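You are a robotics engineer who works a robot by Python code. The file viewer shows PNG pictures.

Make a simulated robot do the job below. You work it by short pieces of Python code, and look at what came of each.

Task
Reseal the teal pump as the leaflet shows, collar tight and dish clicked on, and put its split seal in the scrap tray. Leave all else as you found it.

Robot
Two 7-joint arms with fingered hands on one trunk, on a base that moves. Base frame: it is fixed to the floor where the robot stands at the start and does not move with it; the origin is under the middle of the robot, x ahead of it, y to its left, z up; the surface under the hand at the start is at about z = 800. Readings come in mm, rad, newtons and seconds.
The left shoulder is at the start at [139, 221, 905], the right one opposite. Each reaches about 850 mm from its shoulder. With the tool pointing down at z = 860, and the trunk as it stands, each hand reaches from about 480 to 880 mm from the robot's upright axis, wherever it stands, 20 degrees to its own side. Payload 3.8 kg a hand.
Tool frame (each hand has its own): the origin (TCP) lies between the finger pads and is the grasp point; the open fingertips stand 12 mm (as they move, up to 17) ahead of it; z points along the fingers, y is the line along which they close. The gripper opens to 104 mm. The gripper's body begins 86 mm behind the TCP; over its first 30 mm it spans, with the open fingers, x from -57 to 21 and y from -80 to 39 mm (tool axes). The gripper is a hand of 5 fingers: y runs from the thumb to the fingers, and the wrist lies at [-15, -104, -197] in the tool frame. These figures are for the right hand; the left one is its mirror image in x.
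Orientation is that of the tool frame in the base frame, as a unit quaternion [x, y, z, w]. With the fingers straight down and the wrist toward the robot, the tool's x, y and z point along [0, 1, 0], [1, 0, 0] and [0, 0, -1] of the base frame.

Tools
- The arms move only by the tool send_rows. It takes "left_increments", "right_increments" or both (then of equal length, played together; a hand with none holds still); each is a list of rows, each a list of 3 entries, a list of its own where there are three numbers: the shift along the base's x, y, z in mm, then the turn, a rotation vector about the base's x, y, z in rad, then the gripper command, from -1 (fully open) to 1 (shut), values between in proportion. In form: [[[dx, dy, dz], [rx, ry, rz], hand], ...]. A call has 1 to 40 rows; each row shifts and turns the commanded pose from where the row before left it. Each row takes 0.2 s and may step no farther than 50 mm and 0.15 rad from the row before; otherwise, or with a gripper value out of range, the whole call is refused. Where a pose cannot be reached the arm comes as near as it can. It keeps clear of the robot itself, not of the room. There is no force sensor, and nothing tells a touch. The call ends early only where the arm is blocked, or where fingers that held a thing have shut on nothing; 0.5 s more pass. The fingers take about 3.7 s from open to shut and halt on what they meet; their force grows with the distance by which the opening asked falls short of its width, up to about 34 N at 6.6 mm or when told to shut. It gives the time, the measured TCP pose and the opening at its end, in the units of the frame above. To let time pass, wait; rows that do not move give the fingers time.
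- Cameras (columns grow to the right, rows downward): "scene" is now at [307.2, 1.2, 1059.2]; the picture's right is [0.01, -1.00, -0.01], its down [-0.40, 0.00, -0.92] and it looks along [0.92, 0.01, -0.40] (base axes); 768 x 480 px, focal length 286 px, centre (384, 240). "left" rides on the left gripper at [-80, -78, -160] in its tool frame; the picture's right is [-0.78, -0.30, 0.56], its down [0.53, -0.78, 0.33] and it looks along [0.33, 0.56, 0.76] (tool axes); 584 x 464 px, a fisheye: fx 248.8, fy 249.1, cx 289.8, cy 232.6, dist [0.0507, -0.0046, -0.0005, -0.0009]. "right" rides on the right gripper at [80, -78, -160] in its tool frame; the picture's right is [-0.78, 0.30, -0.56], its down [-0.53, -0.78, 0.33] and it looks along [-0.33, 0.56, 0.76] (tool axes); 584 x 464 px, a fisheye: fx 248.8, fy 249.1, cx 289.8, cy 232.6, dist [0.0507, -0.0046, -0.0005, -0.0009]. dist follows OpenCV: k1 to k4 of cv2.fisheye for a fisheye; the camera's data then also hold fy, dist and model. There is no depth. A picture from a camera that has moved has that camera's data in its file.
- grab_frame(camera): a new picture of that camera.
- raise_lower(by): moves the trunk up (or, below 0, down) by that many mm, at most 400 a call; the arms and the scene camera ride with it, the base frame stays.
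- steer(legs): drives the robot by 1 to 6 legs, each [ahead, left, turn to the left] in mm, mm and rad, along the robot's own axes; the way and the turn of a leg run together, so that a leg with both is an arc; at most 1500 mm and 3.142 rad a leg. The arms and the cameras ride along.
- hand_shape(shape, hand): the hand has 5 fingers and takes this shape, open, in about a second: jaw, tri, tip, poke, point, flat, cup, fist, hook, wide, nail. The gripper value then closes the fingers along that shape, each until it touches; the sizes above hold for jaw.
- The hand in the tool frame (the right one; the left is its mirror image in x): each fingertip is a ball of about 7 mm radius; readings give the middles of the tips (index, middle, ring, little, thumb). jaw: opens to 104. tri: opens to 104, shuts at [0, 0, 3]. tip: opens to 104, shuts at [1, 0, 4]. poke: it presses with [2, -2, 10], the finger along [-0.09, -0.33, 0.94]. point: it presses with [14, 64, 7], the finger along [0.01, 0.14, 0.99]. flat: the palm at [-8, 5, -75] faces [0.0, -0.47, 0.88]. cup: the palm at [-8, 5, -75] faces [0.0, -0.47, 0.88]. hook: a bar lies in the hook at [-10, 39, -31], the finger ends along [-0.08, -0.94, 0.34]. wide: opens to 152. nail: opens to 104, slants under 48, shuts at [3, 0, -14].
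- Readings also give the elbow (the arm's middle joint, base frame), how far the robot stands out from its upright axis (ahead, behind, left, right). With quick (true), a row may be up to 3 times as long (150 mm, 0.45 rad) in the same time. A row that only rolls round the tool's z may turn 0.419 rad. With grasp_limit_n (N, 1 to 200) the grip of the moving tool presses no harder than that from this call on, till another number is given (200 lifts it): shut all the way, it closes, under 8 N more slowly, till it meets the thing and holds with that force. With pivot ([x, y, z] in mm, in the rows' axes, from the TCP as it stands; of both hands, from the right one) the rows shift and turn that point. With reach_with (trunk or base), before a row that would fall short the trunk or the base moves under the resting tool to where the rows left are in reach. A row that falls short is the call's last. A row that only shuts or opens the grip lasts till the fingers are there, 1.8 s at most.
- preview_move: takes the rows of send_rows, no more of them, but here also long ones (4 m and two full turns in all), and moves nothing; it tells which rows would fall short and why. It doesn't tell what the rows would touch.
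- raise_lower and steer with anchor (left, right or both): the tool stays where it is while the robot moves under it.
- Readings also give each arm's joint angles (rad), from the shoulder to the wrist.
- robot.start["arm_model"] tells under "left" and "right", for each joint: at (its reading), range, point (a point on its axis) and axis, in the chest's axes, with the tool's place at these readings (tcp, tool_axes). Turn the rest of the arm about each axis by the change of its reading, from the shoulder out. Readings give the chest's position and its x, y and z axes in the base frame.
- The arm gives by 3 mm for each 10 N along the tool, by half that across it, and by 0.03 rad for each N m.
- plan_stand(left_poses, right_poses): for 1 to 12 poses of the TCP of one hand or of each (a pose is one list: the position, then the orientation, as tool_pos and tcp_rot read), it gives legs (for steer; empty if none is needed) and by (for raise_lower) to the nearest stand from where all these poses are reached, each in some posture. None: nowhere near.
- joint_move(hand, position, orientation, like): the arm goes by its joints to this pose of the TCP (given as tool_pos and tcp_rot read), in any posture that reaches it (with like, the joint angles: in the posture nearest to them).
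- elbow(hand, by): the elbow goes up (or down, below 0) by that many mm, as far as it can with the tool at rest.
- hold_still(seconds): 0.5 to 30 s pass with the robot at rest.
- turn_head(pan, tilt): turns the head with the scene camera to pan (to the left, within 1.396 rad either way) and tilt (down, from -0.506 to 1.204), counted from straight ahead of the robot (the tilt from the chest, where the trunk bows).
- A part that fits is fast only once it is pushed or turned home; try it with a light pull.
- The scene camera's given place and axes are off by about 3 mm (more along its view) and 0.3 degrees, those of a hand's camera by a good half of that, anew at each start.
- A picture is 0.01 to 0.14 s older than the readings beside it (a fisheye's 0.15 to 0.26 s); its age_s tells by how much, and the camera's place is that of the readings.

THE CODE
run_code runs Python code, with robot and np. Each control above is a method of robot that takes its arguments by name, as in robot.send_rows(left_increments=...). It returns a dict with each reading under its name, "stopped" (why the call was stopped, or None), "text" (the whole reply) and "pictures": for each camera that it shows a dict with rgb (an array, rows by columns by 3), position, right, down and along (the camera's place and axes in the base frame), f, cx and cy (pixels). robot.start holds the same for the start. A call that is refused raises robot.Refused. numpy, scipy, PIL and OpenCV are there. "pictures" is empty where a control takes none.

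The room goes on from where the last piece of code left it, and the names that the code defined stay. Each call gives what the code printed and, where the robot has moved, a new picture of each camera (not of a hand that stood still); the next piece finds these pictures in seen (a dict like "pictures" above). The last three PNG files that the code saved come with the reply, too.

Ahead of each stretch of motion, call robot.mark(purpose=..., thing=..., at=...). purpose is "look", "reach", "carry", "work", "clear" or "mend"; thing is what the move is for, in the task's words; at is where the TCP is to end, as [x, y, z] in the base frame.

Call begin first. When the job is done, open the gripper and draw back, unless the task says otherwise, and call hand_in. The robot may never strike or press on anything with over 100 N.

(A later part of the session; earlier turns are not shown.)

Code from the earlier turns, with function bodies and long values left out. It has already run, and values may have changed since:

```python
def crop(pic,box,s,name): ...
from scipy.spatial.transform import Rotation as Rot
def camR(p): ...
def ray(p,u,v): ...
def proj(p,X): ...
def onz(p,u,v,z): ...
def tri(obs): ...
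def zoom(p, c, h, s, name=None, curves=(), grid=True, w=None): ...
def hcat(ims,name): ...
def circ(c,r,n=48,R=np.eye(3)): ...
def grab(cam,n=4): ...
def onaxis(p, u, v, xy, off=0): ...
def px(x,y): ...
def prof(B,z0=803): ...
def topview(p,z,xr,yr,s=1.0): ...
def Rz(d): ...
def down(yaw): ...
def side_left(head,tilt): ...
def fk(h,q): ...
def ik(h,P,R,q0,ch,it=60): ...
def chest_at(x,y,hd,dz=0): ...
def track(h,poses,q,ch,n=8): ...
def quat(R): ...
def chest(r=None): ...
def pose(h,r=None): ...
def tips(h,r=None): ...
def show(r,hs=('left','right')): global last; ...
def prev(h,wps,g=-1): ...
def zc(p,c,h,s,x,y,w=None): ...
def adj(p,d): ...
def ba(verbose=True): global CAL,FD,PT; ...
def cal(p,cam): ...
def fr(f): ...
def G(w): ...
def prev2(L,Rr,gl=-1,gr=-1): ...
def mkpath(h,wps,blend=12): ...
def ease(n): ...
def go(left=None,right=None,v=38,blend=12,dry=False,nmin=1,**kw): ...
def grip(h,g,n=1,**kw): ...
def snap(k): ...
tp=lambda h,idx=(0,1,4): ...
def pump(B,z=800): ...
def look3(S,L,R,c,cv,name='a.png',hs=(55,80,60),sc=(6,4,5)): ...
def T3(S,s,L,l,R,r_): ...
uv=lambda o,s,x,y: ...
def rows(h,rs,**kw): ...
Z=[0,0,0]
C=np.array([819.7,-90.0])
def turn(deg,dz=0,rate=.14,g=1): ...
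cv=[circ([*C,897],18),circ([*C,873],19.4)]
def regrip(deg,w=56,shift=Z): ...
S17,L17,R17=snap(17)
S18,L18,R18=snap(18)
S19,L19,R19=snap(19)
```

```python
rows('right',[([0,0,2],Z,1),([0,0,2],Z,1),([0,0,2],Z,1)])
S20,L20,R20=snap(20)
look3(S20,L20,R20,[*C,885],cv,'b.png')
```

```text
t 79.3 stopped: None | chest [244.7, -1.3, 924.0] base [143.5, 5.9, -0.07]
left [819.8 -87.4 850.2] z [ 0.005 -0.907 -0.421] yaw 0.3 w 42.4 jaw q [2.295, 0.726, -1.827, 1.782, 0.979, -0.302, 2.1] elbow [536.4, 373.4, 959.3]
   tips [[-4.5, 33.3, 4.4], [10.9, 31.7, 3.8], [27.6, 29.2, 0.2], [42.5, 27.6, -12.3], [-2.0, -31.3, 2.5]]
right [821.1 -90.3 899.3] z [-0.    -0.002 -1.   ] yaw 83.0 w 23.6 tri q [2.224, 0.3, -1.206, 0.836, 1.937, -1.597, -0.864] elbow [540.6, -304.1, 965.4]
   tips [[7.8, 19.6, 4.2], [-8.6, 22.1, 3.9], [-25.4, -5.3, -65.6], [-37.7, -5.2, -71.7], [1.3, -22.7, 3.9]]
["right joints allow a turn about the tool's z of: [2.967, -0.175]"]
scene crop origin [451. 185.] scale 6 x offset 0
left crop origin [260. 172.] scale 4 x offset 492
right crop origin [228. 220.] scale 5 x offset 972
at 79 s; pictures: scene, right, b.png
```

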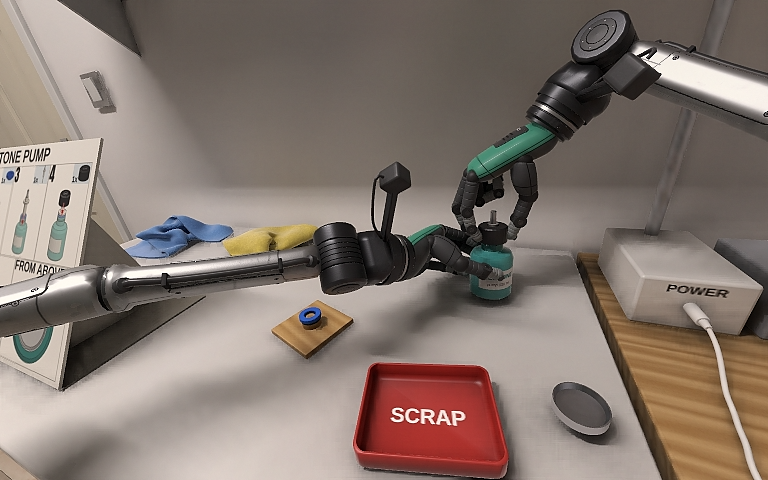

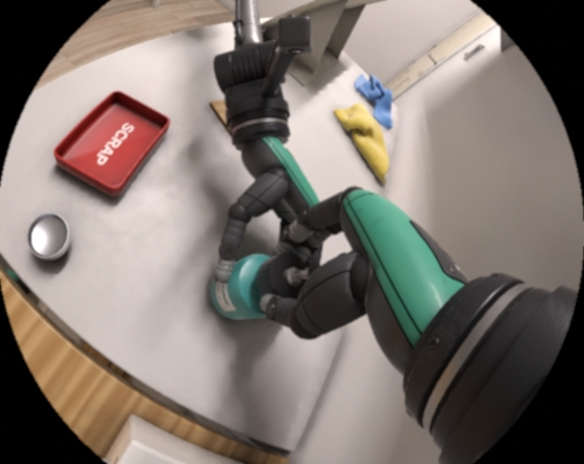

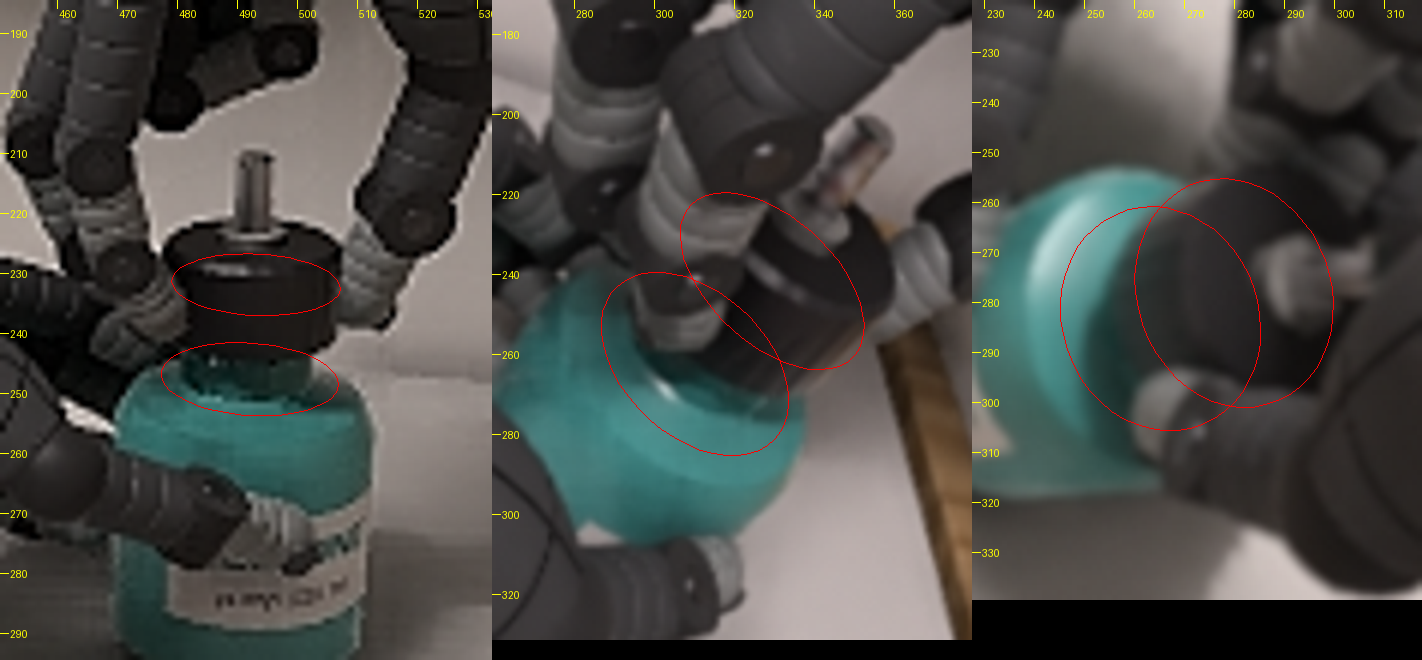

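```python
P,R=pose('right')
print(prev('right',[(P-[0,0,7],down(y)) for y in (20,-40,-78,-20,40,90)],1)['text'])
robot.send_rows(right_increments=[[[0,0,-4],Z,1],[[0,0,-3.5],Z,1]])
regrip(-160)
grip('right',1)
robot.mark(purpose="work",thing="collar",at=[*C,900])
turn(166,5)
S21,L21,R21=snap(21)
look3(S21,L21,R21,[*C,885],cv,'b.png')
```

```text
every row is in reach
right fingertips at the last pose, as now bent (base frame): [[813.0, -70.0, 892.0], [830.0, -68.0, 892.0], [846.0, -95.0, 962.0], [858.0, -95.0, 967.0], [820.0, -113.0, 893.0]]
t 84.9 stopped: None | chest [245.8, -2.6, 921.4] base [143.5, 5.9, -0.07]
left [819.3 -88.9 847.3] z [ 0.003 -0.905 -0.425] yaw 0.0 w 42.2 jaw q [2.293, 0.728, -1.822, 1.791, 0.969, -0.307, 2.101] elbow [538.3, 376.3, 951.5]
   tips [[-6.3, 32.3, 3.9], [10.8, 33.3, 4.4], [27.2, 30.2, 0.1], [42.5, 27.6, -12.3], [1.2, -31.7, 2.6]]
right [820.8 -88.8 894.1] z [-0.004 -0.002 -1.   ] yaw -77.1 w 55.9 tri q [2.506, -0.079, -1.789, 0.756, 1.447, -2.019, 1.906] elbow [529.8, -191.3, 1027.3]
   tips [[8.2, 35.5, 4.1], [-7.8, 34.4, 3.5], [-25.3, -7.6, -55.6], [-36.0, -7.9, -62.3], [0.9, -36.8, 3.2]]
["right joints allow a turn about the tool's z of: [0.175, -2.967]"]
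t 86.8 stopped: None | chest [245.8, -2.5, 921.4] base [143.5, 5.9, -0.07]
right [821.  -88.5 893.8] z [-0.004 -0.002 -1.   ] yaw -77.0 w 26.9 tri q [2.506, -0.077, -1.789, 0.756, 1.445, -2.018, 1.906] elbow [529.9, -193.9, 1023.4]
   tips [[9.5, 20.4, 2.8], [-10.0, 22.8, 3.0], [-24.9, -6.8, -60.1], [-35.4, -7.6, -67.3], [0.1, -21.9, 2.3]]
["right joints allow a turn about the tool's z of: [0.175, -2.967]"]
t 91.7 stopped: None | chest [244.4, -1.3, 922.0] base [143.5, 5.9, -0.07]
left [821.  -86.8 847.4] z [ 0.002 -0.906 -0.424] yaw 0.1 w 42.3 jaw q [2.297, 0.726, -1.829, 1.784, 0.981, -0.304, 2.1] elbow [538.8, 373.1, 955.2]
   tips [[-6.3, 32.3, 3.9], [10.8, 33.3, 4.4], [27.4, 29.6, -0.4], [42.5, 27.6, -12.3], [-0.2, -32.1, 2.4]]
right [819.8 -89.2 899.1] z [ 0.004  0.002 -1.   ] yaw 89.1 w 25.6 tri q [2.264, 0.258, -1.269, 0.737, 2.026, -1.639, -1.002] elbow [541.9, -291.2, 974.8]
   tips [[8.0, 19.8, 3.9], [-10.3, 22.8, 3.7], [-25.8, -3.4, -65.6], [-36.6, -4.8, -69.8], [-3.4, -21.9, 1.4]]
["right joints allow a turn about the tool's z of: [2.967, -0.175]"]
scene crop origin [452. 184.] scale 6 x offset 0
left crop origin [265. 170.] scale 4 x offset 492
right crop origin [226. 222.] scale 5 x offset 972
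at 92 s; pictures: scene, right, b.png
```

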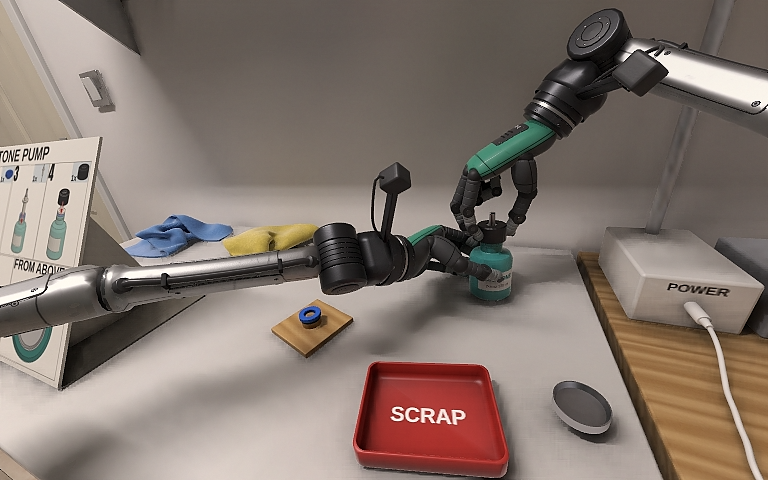

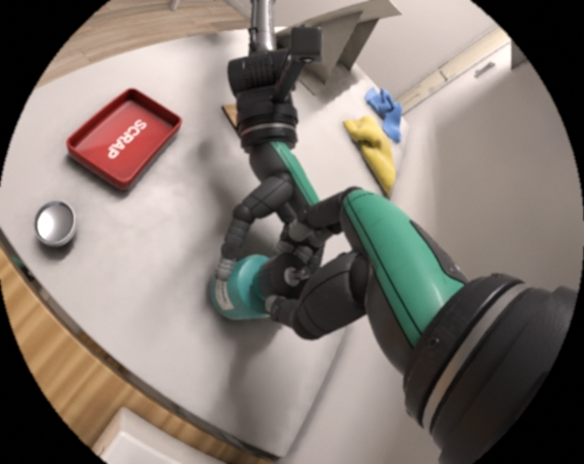

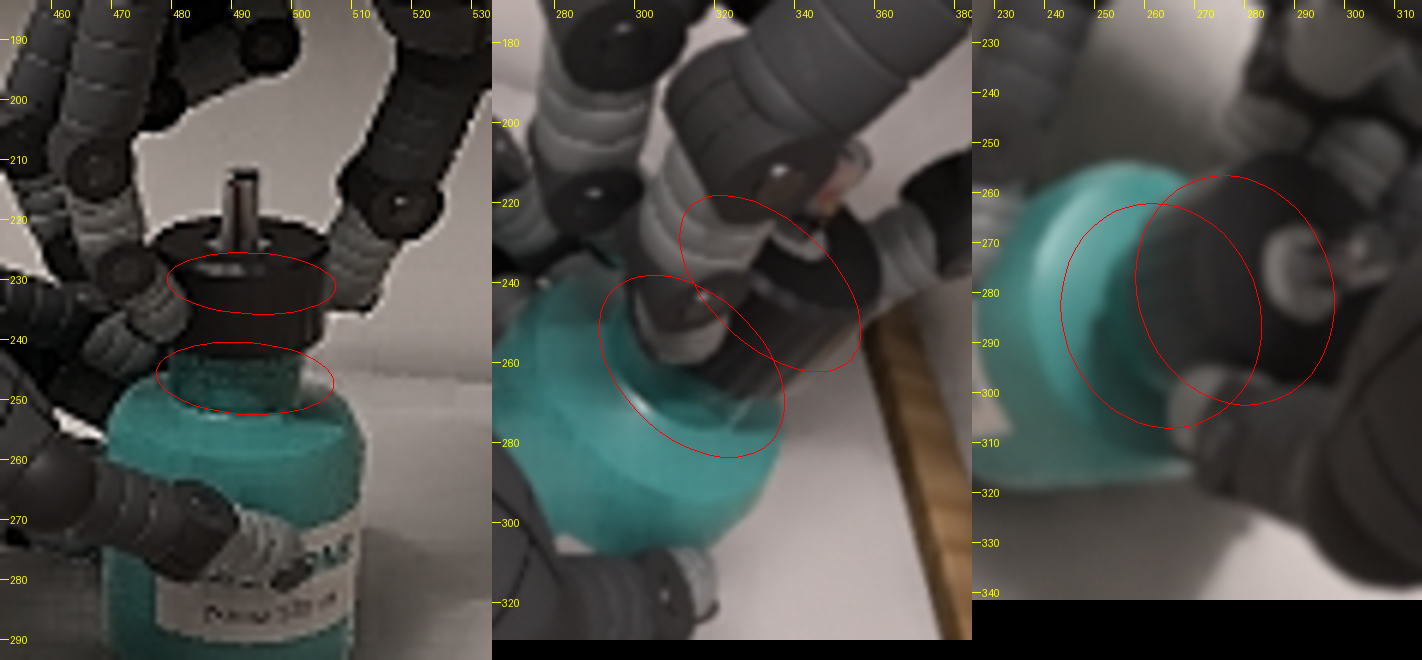

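```python
robot.mark(purpose="carry",thing="collar",at=[820,-89,915])
rows('right',[([0,0,d],Z,1) for d in (2,3,4,4,3)])
S22,L22,R22=snap(22)
look3(S22,L22,R22,[*C,895],[],'b.png')
```

```text
t 93.2 stopped: None | chest [244.4, -1.4, 921.9] base [143.5, 5.9, -0.07]
left [818.1 -87.4 847.1] z [-0.    -0.904 -0.427] yaw -0.1 w 42.0 jaw q [2.293, 0.728, -1.827, 1.789, 0.974, -0.304, 2.1] elbow [538.8, 373.1, 955.2]
   tips [[-6.3, 32.3, 3.9], [10.8, 33.3, 4.4], [27.1, 30.1, -0.7], [42.5, 27.6, -12.3], [2.2, -32.6, 3.3]]
right [818.9 -89.8 916.5] z [ 0.002  0.002 -1.   ] yaw 88.9 w 26.2 tri q [2.297, 0.225, -1.258, 0.674, 2.021, -1.672, -1.009] elbow [543.8, -283.5, 981.0]
   tips [[8.7, 21.0, 4.1], [-7.4, 22.5, 4.2], [-25.8, -3.4, -65.6], [-37.0, -4.7, -70.2], [-1.0, -22.7, 3.5]]
["right joints allow a turn about the tool's z of: [2.967, 0.0]"]
scene crop origin [452. 177.] scale 6 x offset 0
left crop origin [271. 157.] scale 4 x offset 492
right crop origin [224. 225.] scale 5 x offset 972
at 93 s; pictures: scene, right, b.png
```

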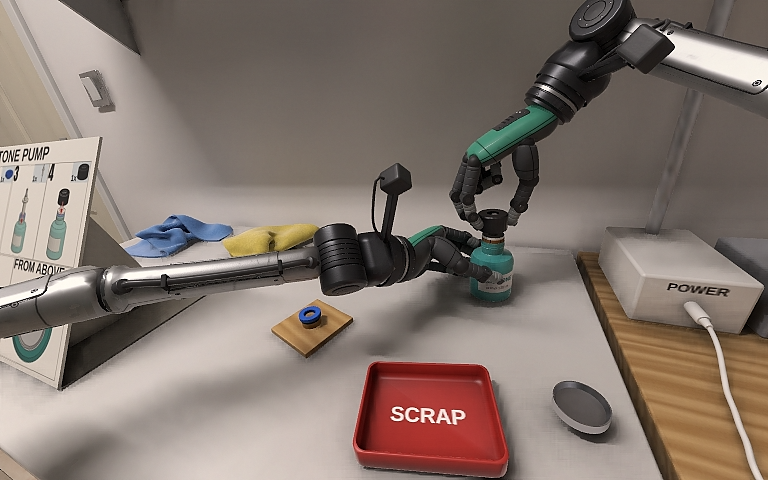

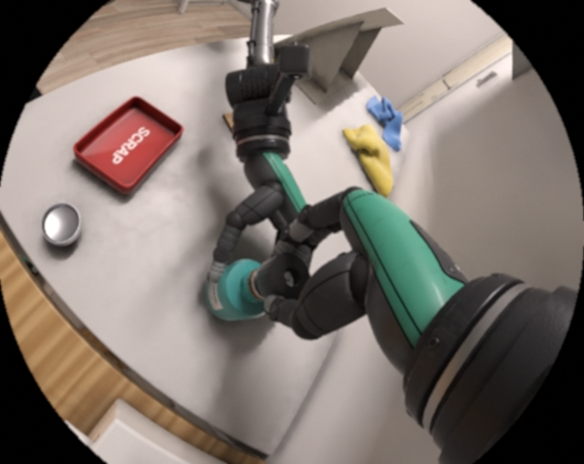

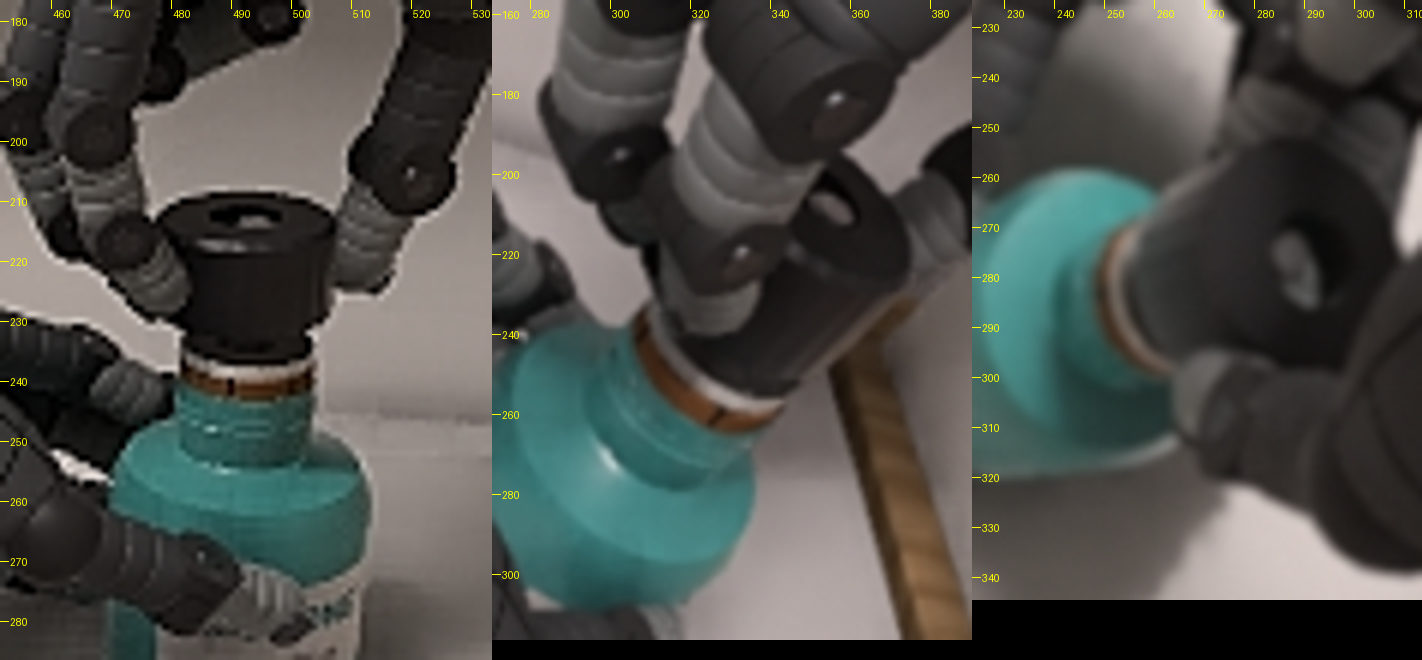

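```python
ct=T3(S22,uv((452,177),6,246,213),L22,uv((271,157),4,836-492,200),R22,uv((224,225),5,1310-972,262));P,R=pose('right');print('collar top',ct,'rel',R.T@(ct[0]-P))
p=cal(S22,'scene')
for n,x,y,off in [('collar bot front',245,343,-19.4),('flange top front',245,366,-15),('seal top front',245,379,-15),('seal bot front',245,399,-15),('neck bot front',245,468,-14),('seal L',180,365,0),('seal R',316,365,0),('neck L',180,430,0),('neck R',310,435,0)]:print(n,onaxis(p,*uv((452,177),6,x,y),np.array([819.5,-89.]),off))
robot.mark(purpose="carry",thing="collar",at=[705,-146,817])
kw=dict(right=[((819,-89.5,955),down(70)),((770,-115,955),down(50)),((708,-145,880),down(35)),((705,-146,826),down(35))])
go(**kw,dry=True,blend=5);go(**kw,blend=5,v=30)
S23,L23,R23=snap(23)
P,R=pose('right');look3(S23,None,R23,P-[0,0,10],[circ([P[0],P[1],800],19.4)],hs=(60,80,60),sc=(6,4,6))
look3(S23,L23,None,[*C,895],[],'b.png',hs=(40,60,60),sc=(10,7,5))
```

```text
collar top (array([820.2, -88. , 924.1]), [0.5, 0.8, 0.8]) rel [-1.27878396  1.84098162 -7.59378023]
collar bot front (np.float64(900.8), -0.2)
flange top front (np.float64(893.4), -0.5)
seal top front (np.float64(890.3), -0.7)
seal bot front (np.float64(885.4), -1.0)
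neck bot front (np.float64(867.6), -2.0)
seal L (np.float64(886.1), 13.6)
seal R (np.float64(888.0), -15.6)
neck L (np.float64(869.2), 12.9)
neck R (np.float64(870.2), -15.5)
12 rows every row is in reach
right fingertips at the last pose, as now bent (base frame): [[719.0, -127.0, 821.0], [730.0, -139.0, 821.0], [718.0, -169.0, 891.0], [724.0, -179.0, 896.0], [689.0, -160.0, 822.0]]
t 96.4 stopped: None | chest [245.0, -0.3, 921.7] base [143.5, 5.9, -0.07]
right [ 706.4 -145.4  824.7] z [ 0.  0. -1.] yaw 35.1 w 26.3 tri q [2.313, 1.0, -1.506, 2.011, 1.592, -1.159, 0.384] elbow [421.1, -467.1, 952.8]
   tips [[7.7, 20.8, 4.7], [-9.1, 22.3, 3.5], [-25.8, -3.4, -65.6], [-37.0, -4.7, -70.2], [0.4, -22.7, 3.3]]
["right joints allow a turn about the tool's z of: [3.142, -2.967]"]
scene crop origin [520. 276.] scale 6 x offset 0
right crop origin [232. 223.] scale 6 x offset 540
scene crop origin [463. 191.] scale 10 x offset 0
left crop origin [286. 177.] scale 7 x offset 600
at 96 s; pictures: scene, right, a.png, b.png
```

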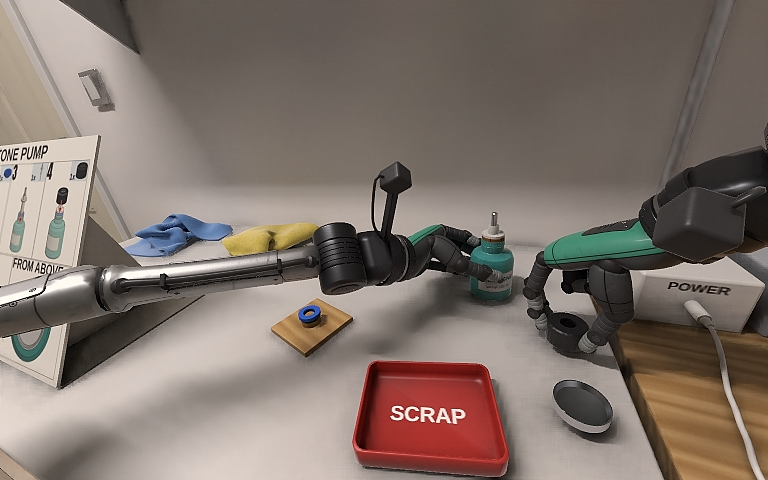

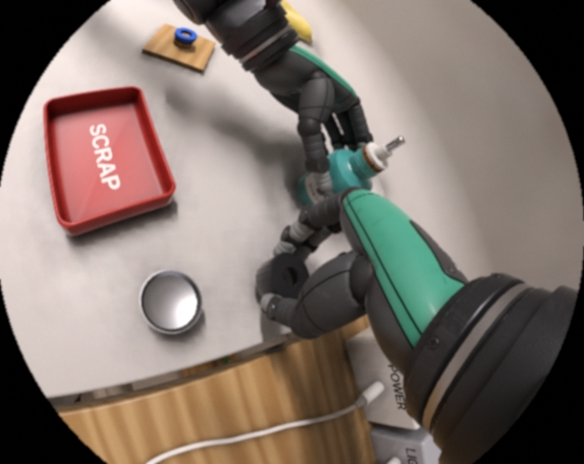

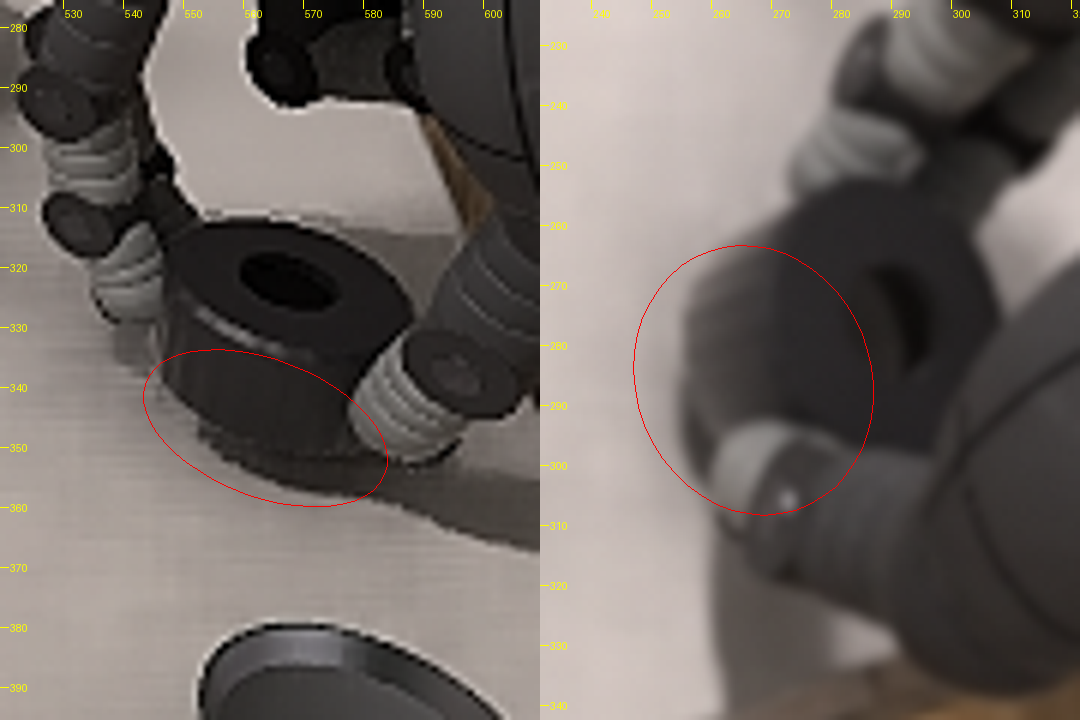

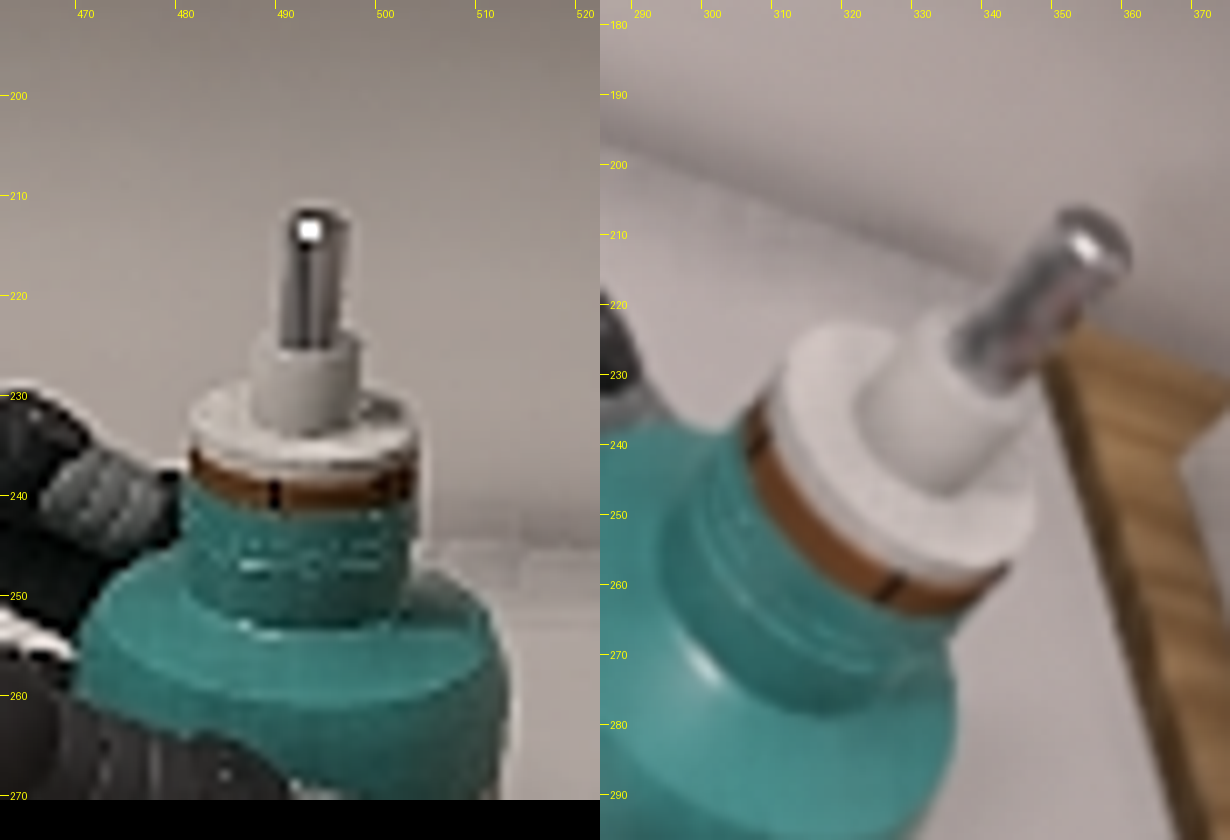

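```python
print('stem top',T3(S23,uv((463,191),10,318,222),L23,uv((286,177),7,1092-600,241),None,None))
print('body top',T3(S23,uv((463,191),10,308,341),L23,uv((286,177),7,986-600,364),None,None))
print('flange top',T3(S23,uv((463,191),10,304,416),L23,uv((286,177),7,909-600,444),None,None))
rows('right',[([0,0,-d],Z,1) for d in (3.5,2.5,1.5,.7)])
robot.mark(purpose="clear",thing="collar",at=[706,-145,816])
grip('right',G(56))
S24,L24,R24=snap(24)
P,R=pose('right');look3(S24,None,R24,P,[circ([P[0]+1,P[1]+1,824],18)],hs=(60,80,60),sc=(6,4,6))
K=T3(S23,uv((463,191),10,308,341),L23,uv((286,177),7,986-600,364),None,None)[0]
robot.mark(purpose="reach",thing="pump core",at=[K[0],K[1],904])
kw=dict(right=[((706,-145,870),down(35)),((760,-115,950),down(35),G(44)),((K[0],K[1],950),down(35),G(38)),((K[0],K[1],918),down(35),G(32)))])
go(**kw,blend=6)
S25,L25,R25=snap(25)
look3(S25,L25,R25,[*C,900],[circ(K,7)],'b.png')
```

```text
Traceback (most recent call last):
  File "code43", line 12
    kw=dict(right=[((706,-145,870),down(35)),((760,-115,950),down(35),G(44)),((K[0],K[1],950),down(35),G(38)),((K[0],K[1],918),down(35),G(32)))])
                                                                                                                                              ^
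SyntaxError: closing parenthesis ')' does not match opening parenthesis '['
at 96 s; pictures: none, as the robot has not moved
```

```python
print('stem top',T3(S23,uv((463,191),10,318,222),L23,uv((286,177),7,1092-600,241),None,None))
print('body top',T3(S23,uv((463,191),10,308,341),L23,uv((286,177),7,986-600,364),None,None))
print('flange top',T3(S23,uv((463,191),10,304,416),L23,uv((286,177),7,909-600,444),None,None))
K=T3(S23,uv((463,191),10,308,341),L23,uv((286,177),7,986-600,364),None,None)[0]
assert np.linalg.norm(K-[819.5,-89.5,904.7])<4
rows('right',[([0,0,-d],Z,1) for d in (3.5,2.5,1.5,.7)])
robot.mark(purpose="clear",thing="collar",at=[706,-145,816])
grip('right',G(56))
S24,L24,R24=snap(24)
P,R=pose('right');look3(S24,None,R24,P,[circ([P[0]+1,P[1]+1,824],18)],hs=(60,80,60),sc=(6,4,6))
robot.mark(purpose="reach",thing="pump core",at=[K[0],K[1],904])
kw=dict(right=[((706,-145,870),down(35)),((760,-115,950),down(35),G(44)),((K[0],K[1],950),down(35),G(38)),((K[0],K[1],918),down(35),G(32))])
go(**kw,blend=6)
S25,L25,R25=snap(25)
look3(S25,L25,R25,[*C,900],[circ(K,7)],'b.png')
```

```text
stem top (array([818.6, -89.7, 921.3]), [0.1, 0.1])
body top (array([818.2, -89.5, 905. ]), [0.4, 0.4])
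flange top (array([818.5, -89.5, 893.3]), [0.1, 0.1])
t 97.4 stopped: None | chest [244.9, -0.3, 921.7] base [143.5, 5.9, -0.07]
left [818.2 -87.4 846.8] z [ 0.003 -0.904 -0.427] yaw 0.1 w 42.0 jaw q [2.295, 0.728, -1.826, 1.791, 0.972, -0.305, 2.101] elbow [540.1, 374.0, 954.1]
   tips [[-6.3, 32.3, 3.9], [10.8, 33.3, 4.4], [27.1, 30.1, -0.7], [42.5, 27.6, -12.3], [1.0, -32.7, 3.3]]
right [ 705.8 -146.1  816.5] z [ 0.  0. -1.] yaw 35.1 w 26.3 tri q [2.295, 1.009, -1.513, 2.021, 1.576, -1.145, 0.384] elbow [424.8, -468.0, 950.4]
   tips [[7.7, 20.8, 4.7], [-9.1, 22.3, 3.5], [-25.8, -3.4, -65.6], [-37.0, -4.7, -70.2], [0.4, -22.7, 3.3]]
["right joints allow a turn about the tool's z of: [2.967, -2.967]"]
t 99.1 stopped: None | chest [245.0, -0.3, 921.7] base [143.5, 5.9, -0.07]
right [ 705.8 -146.1  816.6] z [ 0.  0. -1.] yaw 35.1 w 55.5 tri q [2.297, 1.009, -1.513, 2.021, 1.576, -1.145, 0.384] elbow [424.8, -468.0, 950.4]
   tips [[9.5, 34.8, 4.0], [-9.0, 35.2, 3.8], [-25.1, -7.4, -57.4], [-37.5, -7.9, -63.1], [-0.7, -35.3, 2.9]]
["right joints allow a turn about the tool's z of: [2.967, -2.967]"]
scene crop origin [522. 275.] scale 6 x offset 0
right crop origin [236. 219.] scale 6 x offset 540
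t 101.4 stopped: None | chest [245.4, -1.8, 924.1] base [143.5, 5.9, -0.07]
right [818.2 -87.6 919.1] z [ 0.  0. -1.] yaw 35.1 w 28.3 tri q [2.407, 0.524, -1.475, 1.333, 1.705, -1.269, 0.183] elbow [504.4, -361.6, 1002.4]
   tips [[8.2, 23.1, 4.2], [-8.8, 23.1, 4.3], [-24.3, -6.9, -54.4], [-35.9, -7.8, -62.2], [-0.5, -22.9, 2.6]]
["right joints allow a turn about the tool's z of: [2.094, -1.047]"]
scene crop origin [452. 175.] scale 6 x offset 0
left crop origin [274. 152.] scale 4 x offset 492
right crop origin [230. 222.] scale 5 x offset 972
at 101 s; pictures: scene, right, a.png, b.png
```

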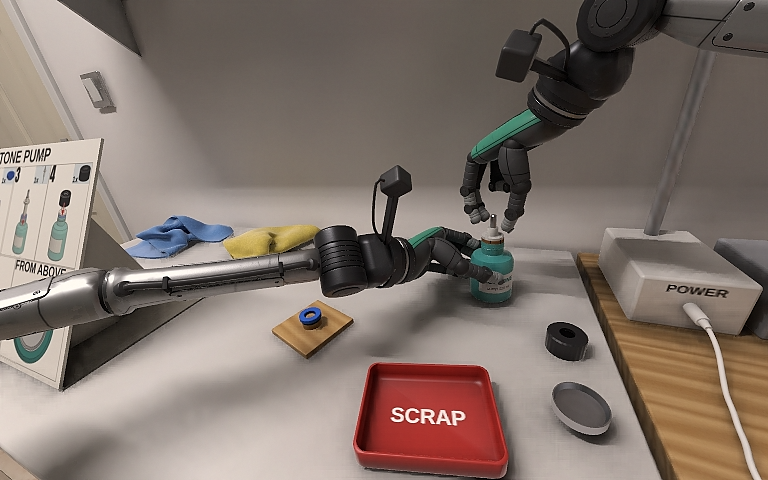

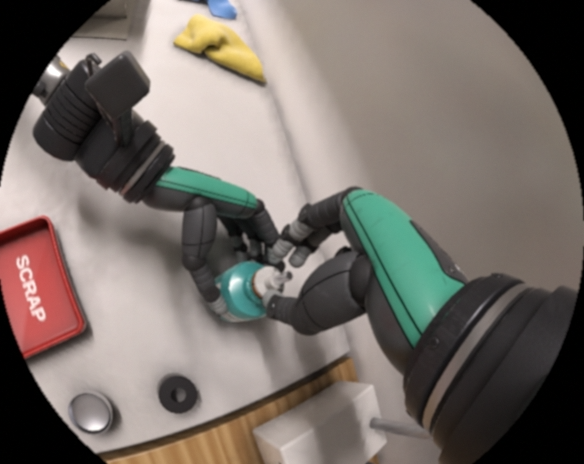

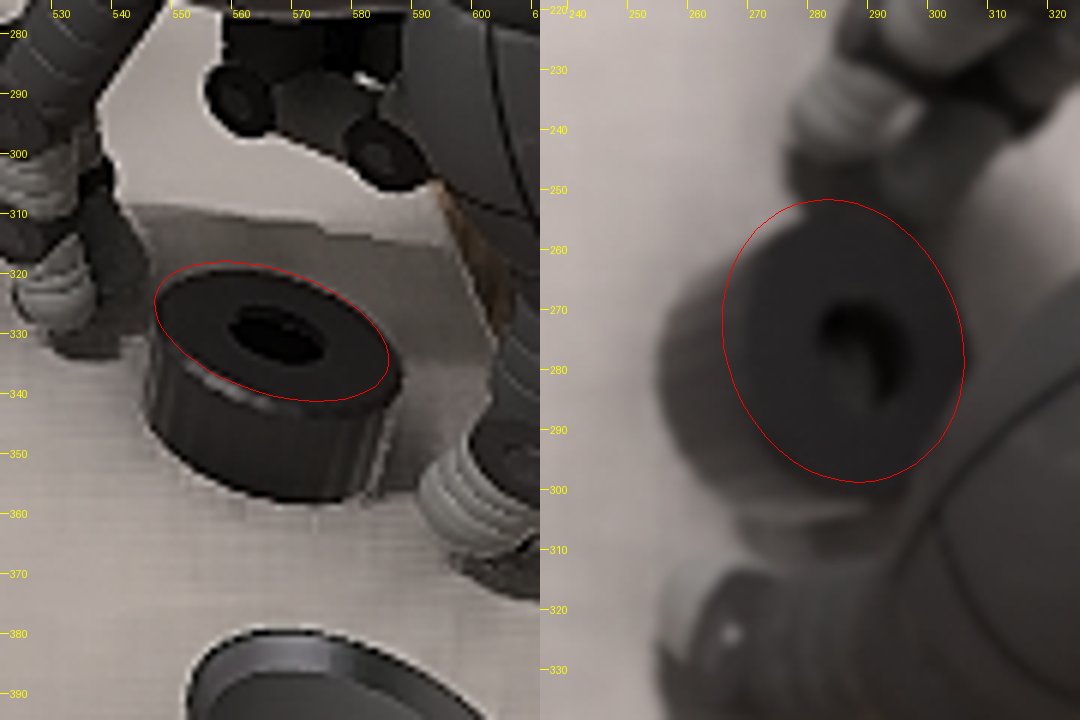

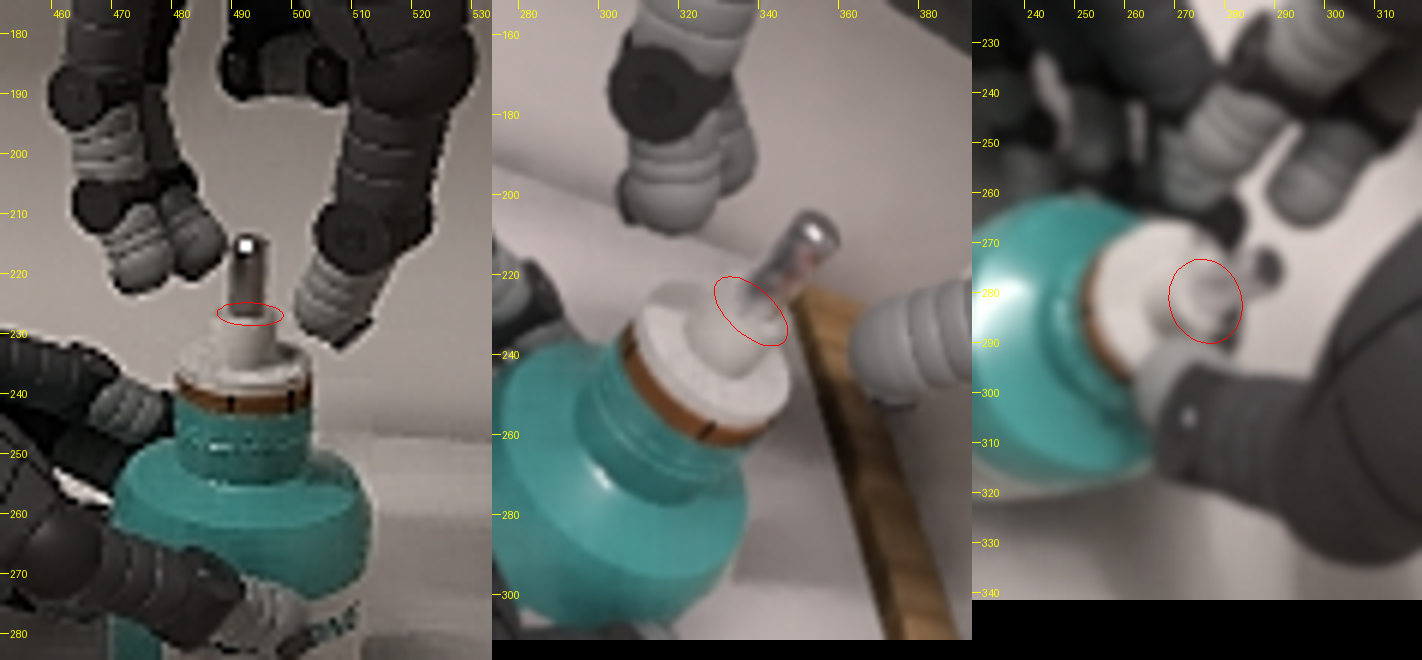

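```python
CS,_=T3(S24,uv((522,275),6,276,335),None,None,R24,uv((236,219),6,863-540,353));print('collar on table',CS,_)
rows('right',[([-.4,-1.2,-5],Z,G(28)),([-.2,-.6,-4.5],Z,G(25)),([0,0,-2.5],Z,G(25)),([0,0,-1],Z,G(25))])
print(tips('right').round(1))
```

```text
collar on table [ 710.1 -148.2  819.9] [0.4, 0.4]
t 102.6 stopped: None | chest [245.5, -1.9, 924.0] base [143.5, 5.9, -0.07]
left [818.  -87.5 846.8] z [ 0.003 -0.905 -0.425] yaw 0.0 w 41.7 jaw q [2.286, 0.728, -1.824, 1.787, 0.962, -0.304, 2.105] elbow [537.4, 371.9, 952.2]
   tips [[-6.3, 32.3, 3.9], [10.1, 32.8, 4.5], [28.1, 29.5, 0.0], [42.5, 27.6, -12.3], [-0.4, -32.5, 3.2]]
right [817.6 -91.2 905.5] z [ 0.  0. -1.] yaw 35.1 w 23.0 tri q [2.382, 0.543, -1.478, 1.363, 1.688, -1.248, 0.19] elbow [506.9, -366.8, 995.7]
   tips [[8.1, 20.1, 4.3], [-9.3, 20.2, 4.7], [-24.3, -6.9, -54.4], [-35.9, -7.8, -62.2], [0.4, -19.6, 2.5]]
["right joints allow a turn about the tool's z of: [2.094, -1.047]"]
[[ 829.4  -73.   901.2]
 [ 839.5  -87.2  900.8]
 [ 825.9 -115.   959.9]
 [ 831.9 -125.   967.7]
 [ 801.3 -102.2  903. ]]
at 103 s; pictures: scene, right
```

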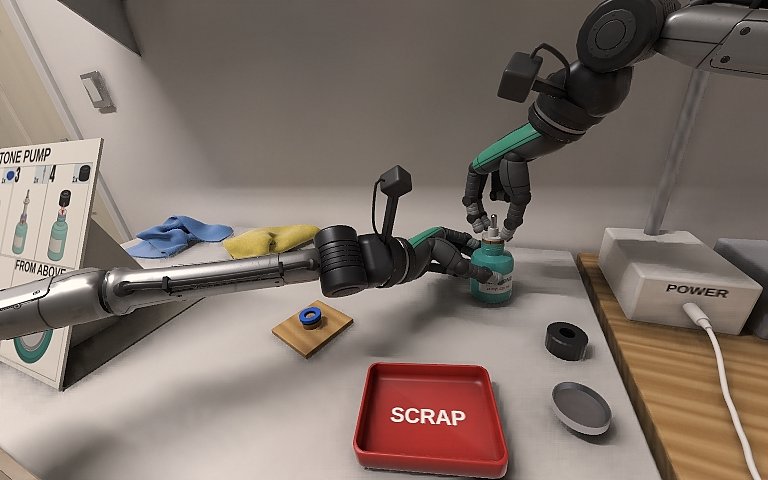

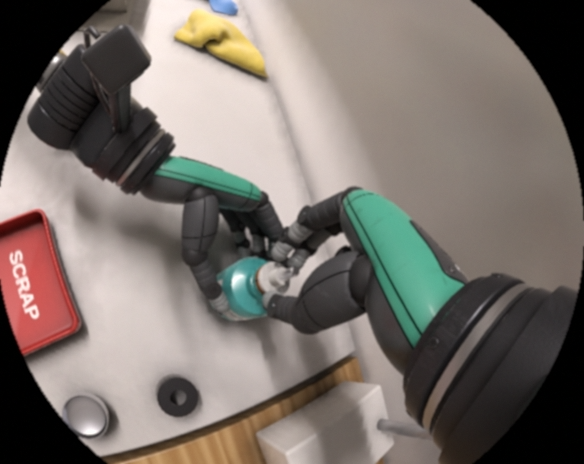

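```python
rows('right',[([0,.6,-.3],Z,G(21)),(Z,Z,1)],grasp_limit_n=14)
print(tips('right').round(1))
S26,L26,R26=snap(26)
look3(S26,L26,R26,[*C,900],[circ(K,7)],'b.png',hs=(40,60,45),sc=(8,5,7))
```

```text
t 104.3 stopped: None | chest [245.5, -1.8, 924.0] base [143.5, 5.9, -0.07]
left [818.  -87.7 846.8] z [ 0.003 -0.905 -0.425] yaw 0.0 w 41.3 jaw q [2.285, 0.726, -1.822, 1.787, 0.962, -0.305, 2.105] elbow [537.4, 371.9, 952.2]
   tips [[-6.3, 32.3, 3.9], [10.1, 32.8, 4.5], [28.1, 29.5, 0.0], [42.5, 27.6, -12.3], [1.3, -31.7, 2.3]]
right [818.  -91.  905.4] z [ 0.001  0.002 -1.   ] yaw 35.1 w 12.1 tri q [2.382, 0.543, -1.478, 1.363, 1.688, -1.246, 0.19] elbow [506.9, -366.8, 995.7]
   tips [[8.9, 10.8, 4.7], [-8.8, 15.0, 4.0], [-24.8, -6.8, -59.5], [-35.0, -8.0, -65.6], [-0.4, -13.2, 2.3]]
["right joints allow a turn about the tool's z of: [2.094, -1.047]"]
[[ 821.7  -77.5  900.7]
 [ 835.3  -89.6  901.4]
 [ 826.7 -115.3  964.9]
 [ 831.5 -124.3  971. ]
 [ 807.4  -98.9  903.1]]
scene crop origin [463. 190.] scale 8 x offset 0
left crop origin [288. 172.] scale 5 x offset 480
right crop origin [247. 232.] scale 7 x offset 930
at 104 s; pictures: scene, right, b.png
```

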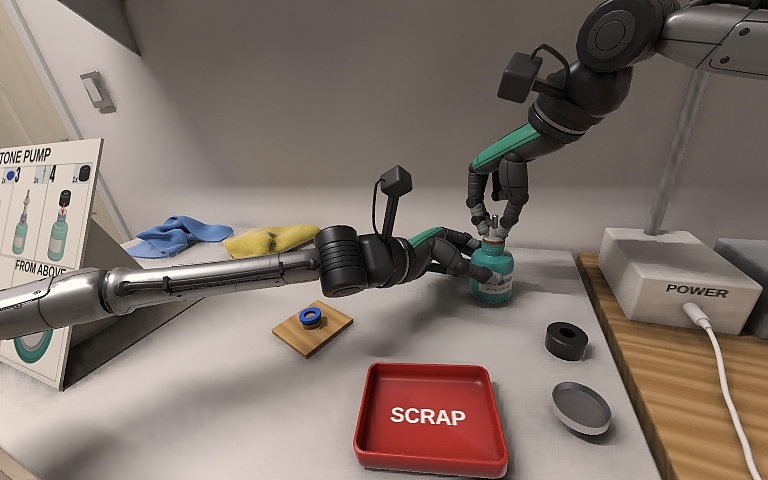

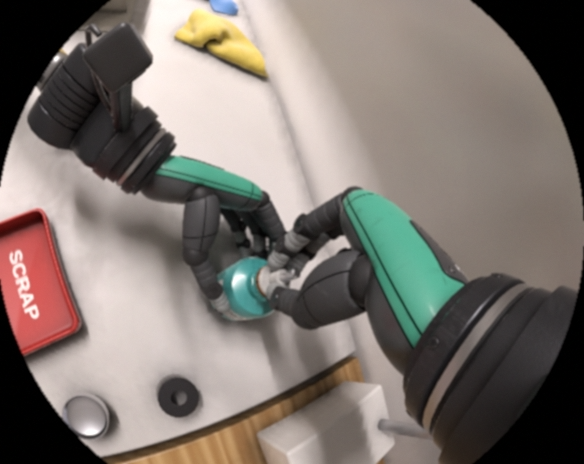

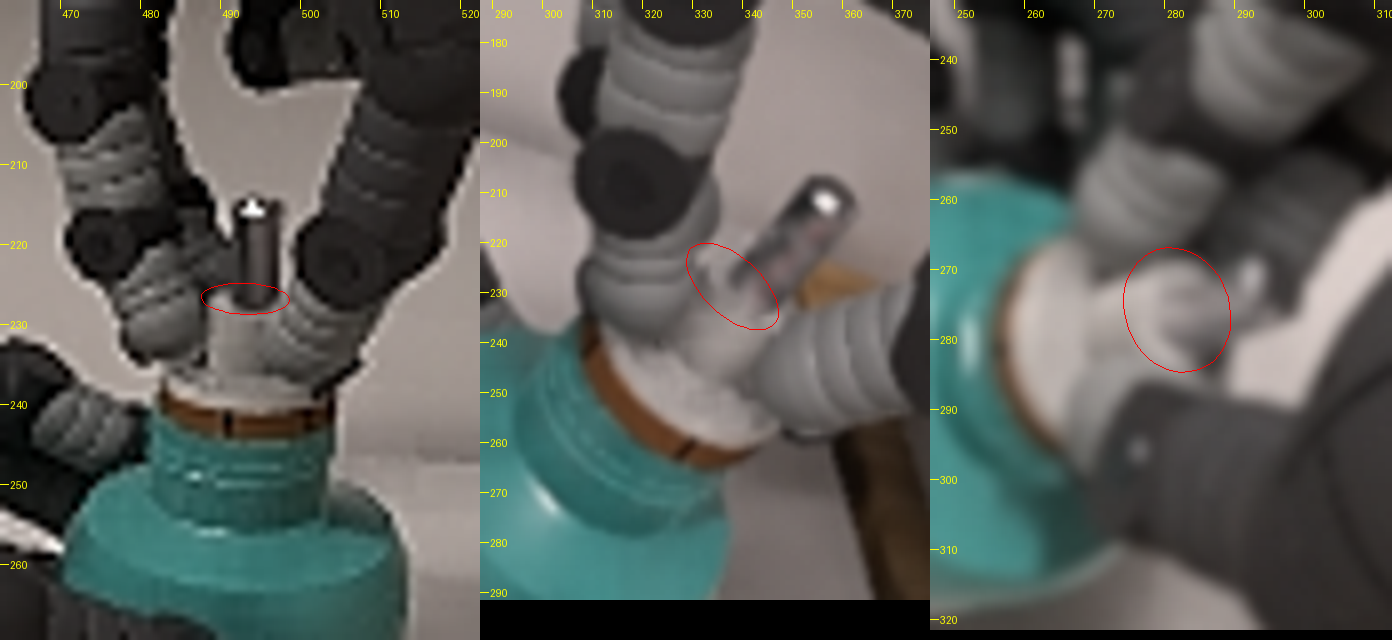

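```python
robot.mark(purpose="work",thing="pump core",at=[818,-90,925])
rows('right',[(Z,Z,1),([0,.3,1.5],Z,1),([0,.3,3],Z,1),([0,0,4],Z,1),([0,0,5],Z,1),([0,0,5],Z,1)],grasp_limit_n=22)
print(tips('right').round(1))
S27,L27,R27=snap(27)
look3(S27,L27,R27,[*C,905],[],'b.png',hs=(40,60,45),sc=(8,5,7))
```

```text
t 106.0 stopped: None | chest [245.7, -1.9, 924.0] base [143.5, 5.9, -0.07]
left [818.3 -87.5 846.7] z [ 0.003 -0.905 -0.425] yaw 0.0 w 41.3 jaw q [2.286, 0.726, -1.824, 1.787, 0.963, -0.304, 2.105] elbow [537.4, 371.9, 952.2]
   tips [[-6.3, 32.3, 3.9], [10.1, 32.8, 4.5], [26.9, 30.1, 0.3], [42.5, 27.6, -12.3], [-0.1, -31.8, 3.1]]
right [820.5 -89.8 923.4] z [ 0.  0. -1.] yaw 35.1 w 10.7 tri q [2.403, 0.515, -1.459, 1.316, 1.7, -1.283, 0.175] elbow [505.2, -358.5, 1001.8]
   tips [[9.1, 11.6, 4.4], [-9.3, 9.9, 2.5], [-24.8, -5.2, -64.5], [-37.5, -4.9, -71.5], [1.3, -11.8, 2.5]]
["right joints allow a turn about the tool's z of: [2.094, -1.047]"]
[[ 824.8  -75.7  919. ]
 [ 833.9  -91.7  920.9]
 [ 830.5 -113.1  987.9]
 [ 838.1 -123.3  994.9]
 [ 810.1  -95.5  920.9]]
scene crop origin [463. 186.] scale 8 x offset 0
left crop origin [293. 167.] scale 5 x offset 480
right crop origin [239. 237.] scale 7 x offset 930
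at 106 s; pictures: scene, right, b.png
```

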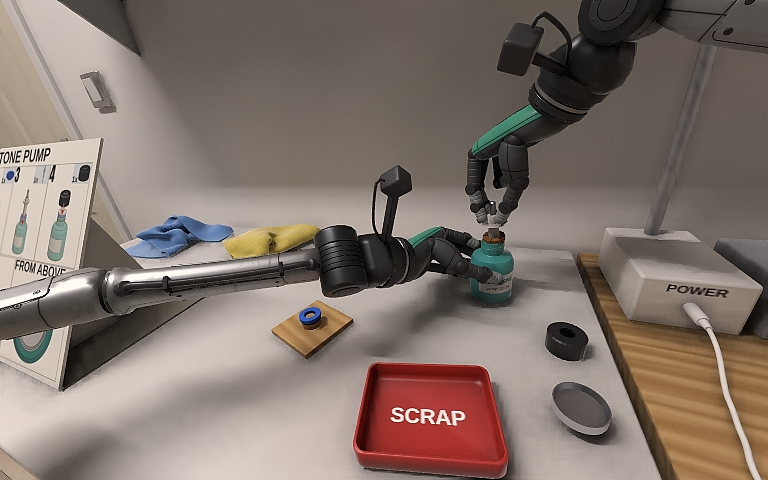

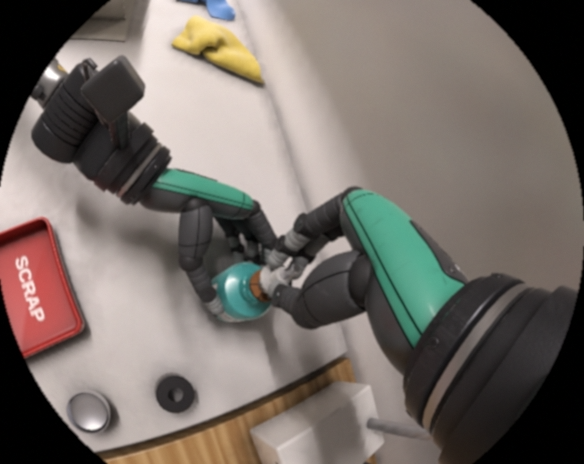

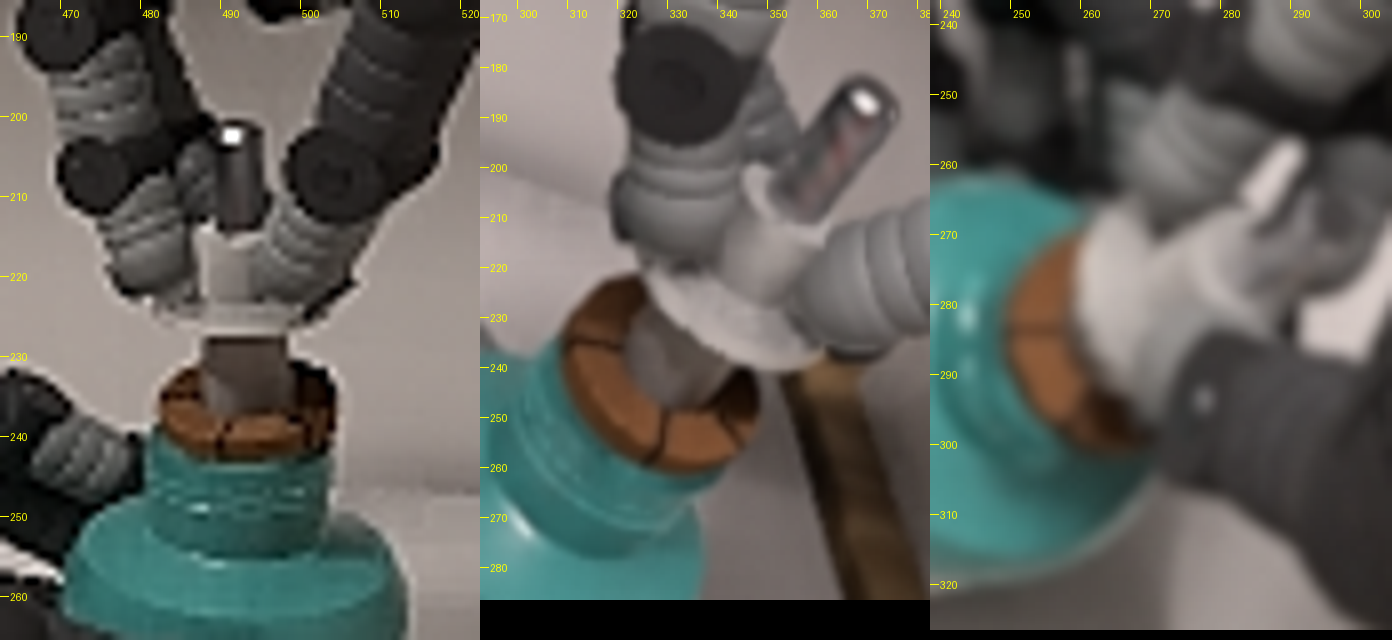

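```python
o1,o2=(463,186),(293,167)
a=T3(S27,uv(o1,8,238,130),L27,uv(o2,5,869-480,98),None,None);print('stem top',a)
b=T3(S27,uv(o1,8,242,226),L27,uv(o2,5,794-480,200),None,None);print('boss top',b)
c=T3(S27,uv(o1,8,247,400),L27,uv(o2,5,668-480,366),None,None);print('cyl at seal',c)
print('neck base',T3(S27,uv(o1,8,241,525),L27,uv(o2,5,582-480,478),None,None))
d=(a[0]-c[0]);d/=np.linalg.norm(d);print(d,np.degrees(np.arccos(d[2])))
def Rto(d): return Rot.align_vectors([d],[[0,0,1]])[0].as_matrix()
def coremodel(top,d,ss=((0,3.7),(17,7),(28.5,14.3),(31.5,14.3),(49,7.3))): return [circ(top-d*s,r_,R=Rto(d)) for s,r_ in ss]+[np.array([top,top-d*60,top-d*110])]
look3(S27,L27,R27,[*C,905],coremodel(a[0],d)+[circ([818.5,-89.3,867.6],14.2),circ(c[0],14.7)],'b.png',hs=(40,60,45),sc=(8,5,7))
```

```text
stem top (array([819.1, -86.5, 940.2]), [0.1, 0.1])
boss top (array([819. , -88.1, 923.9]), [0.4, 0.4])
cyl at seal (array([818.7, -91.1, 892.6]), [0.9, 0.9])
neck base (array([816.6, -91. , 869.5]), [0.9, 0.9])
[0.0083641  0.09618717 0.99532812] 5.540546658765816
scene crop origin [463. 186.] scale 8 x offset 0
left crop origin [293. 167.] scale 5 x offset 480
right crop origin [239. 237.] scale 7 x offset 930
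at 106 s; pictures: b.png
```

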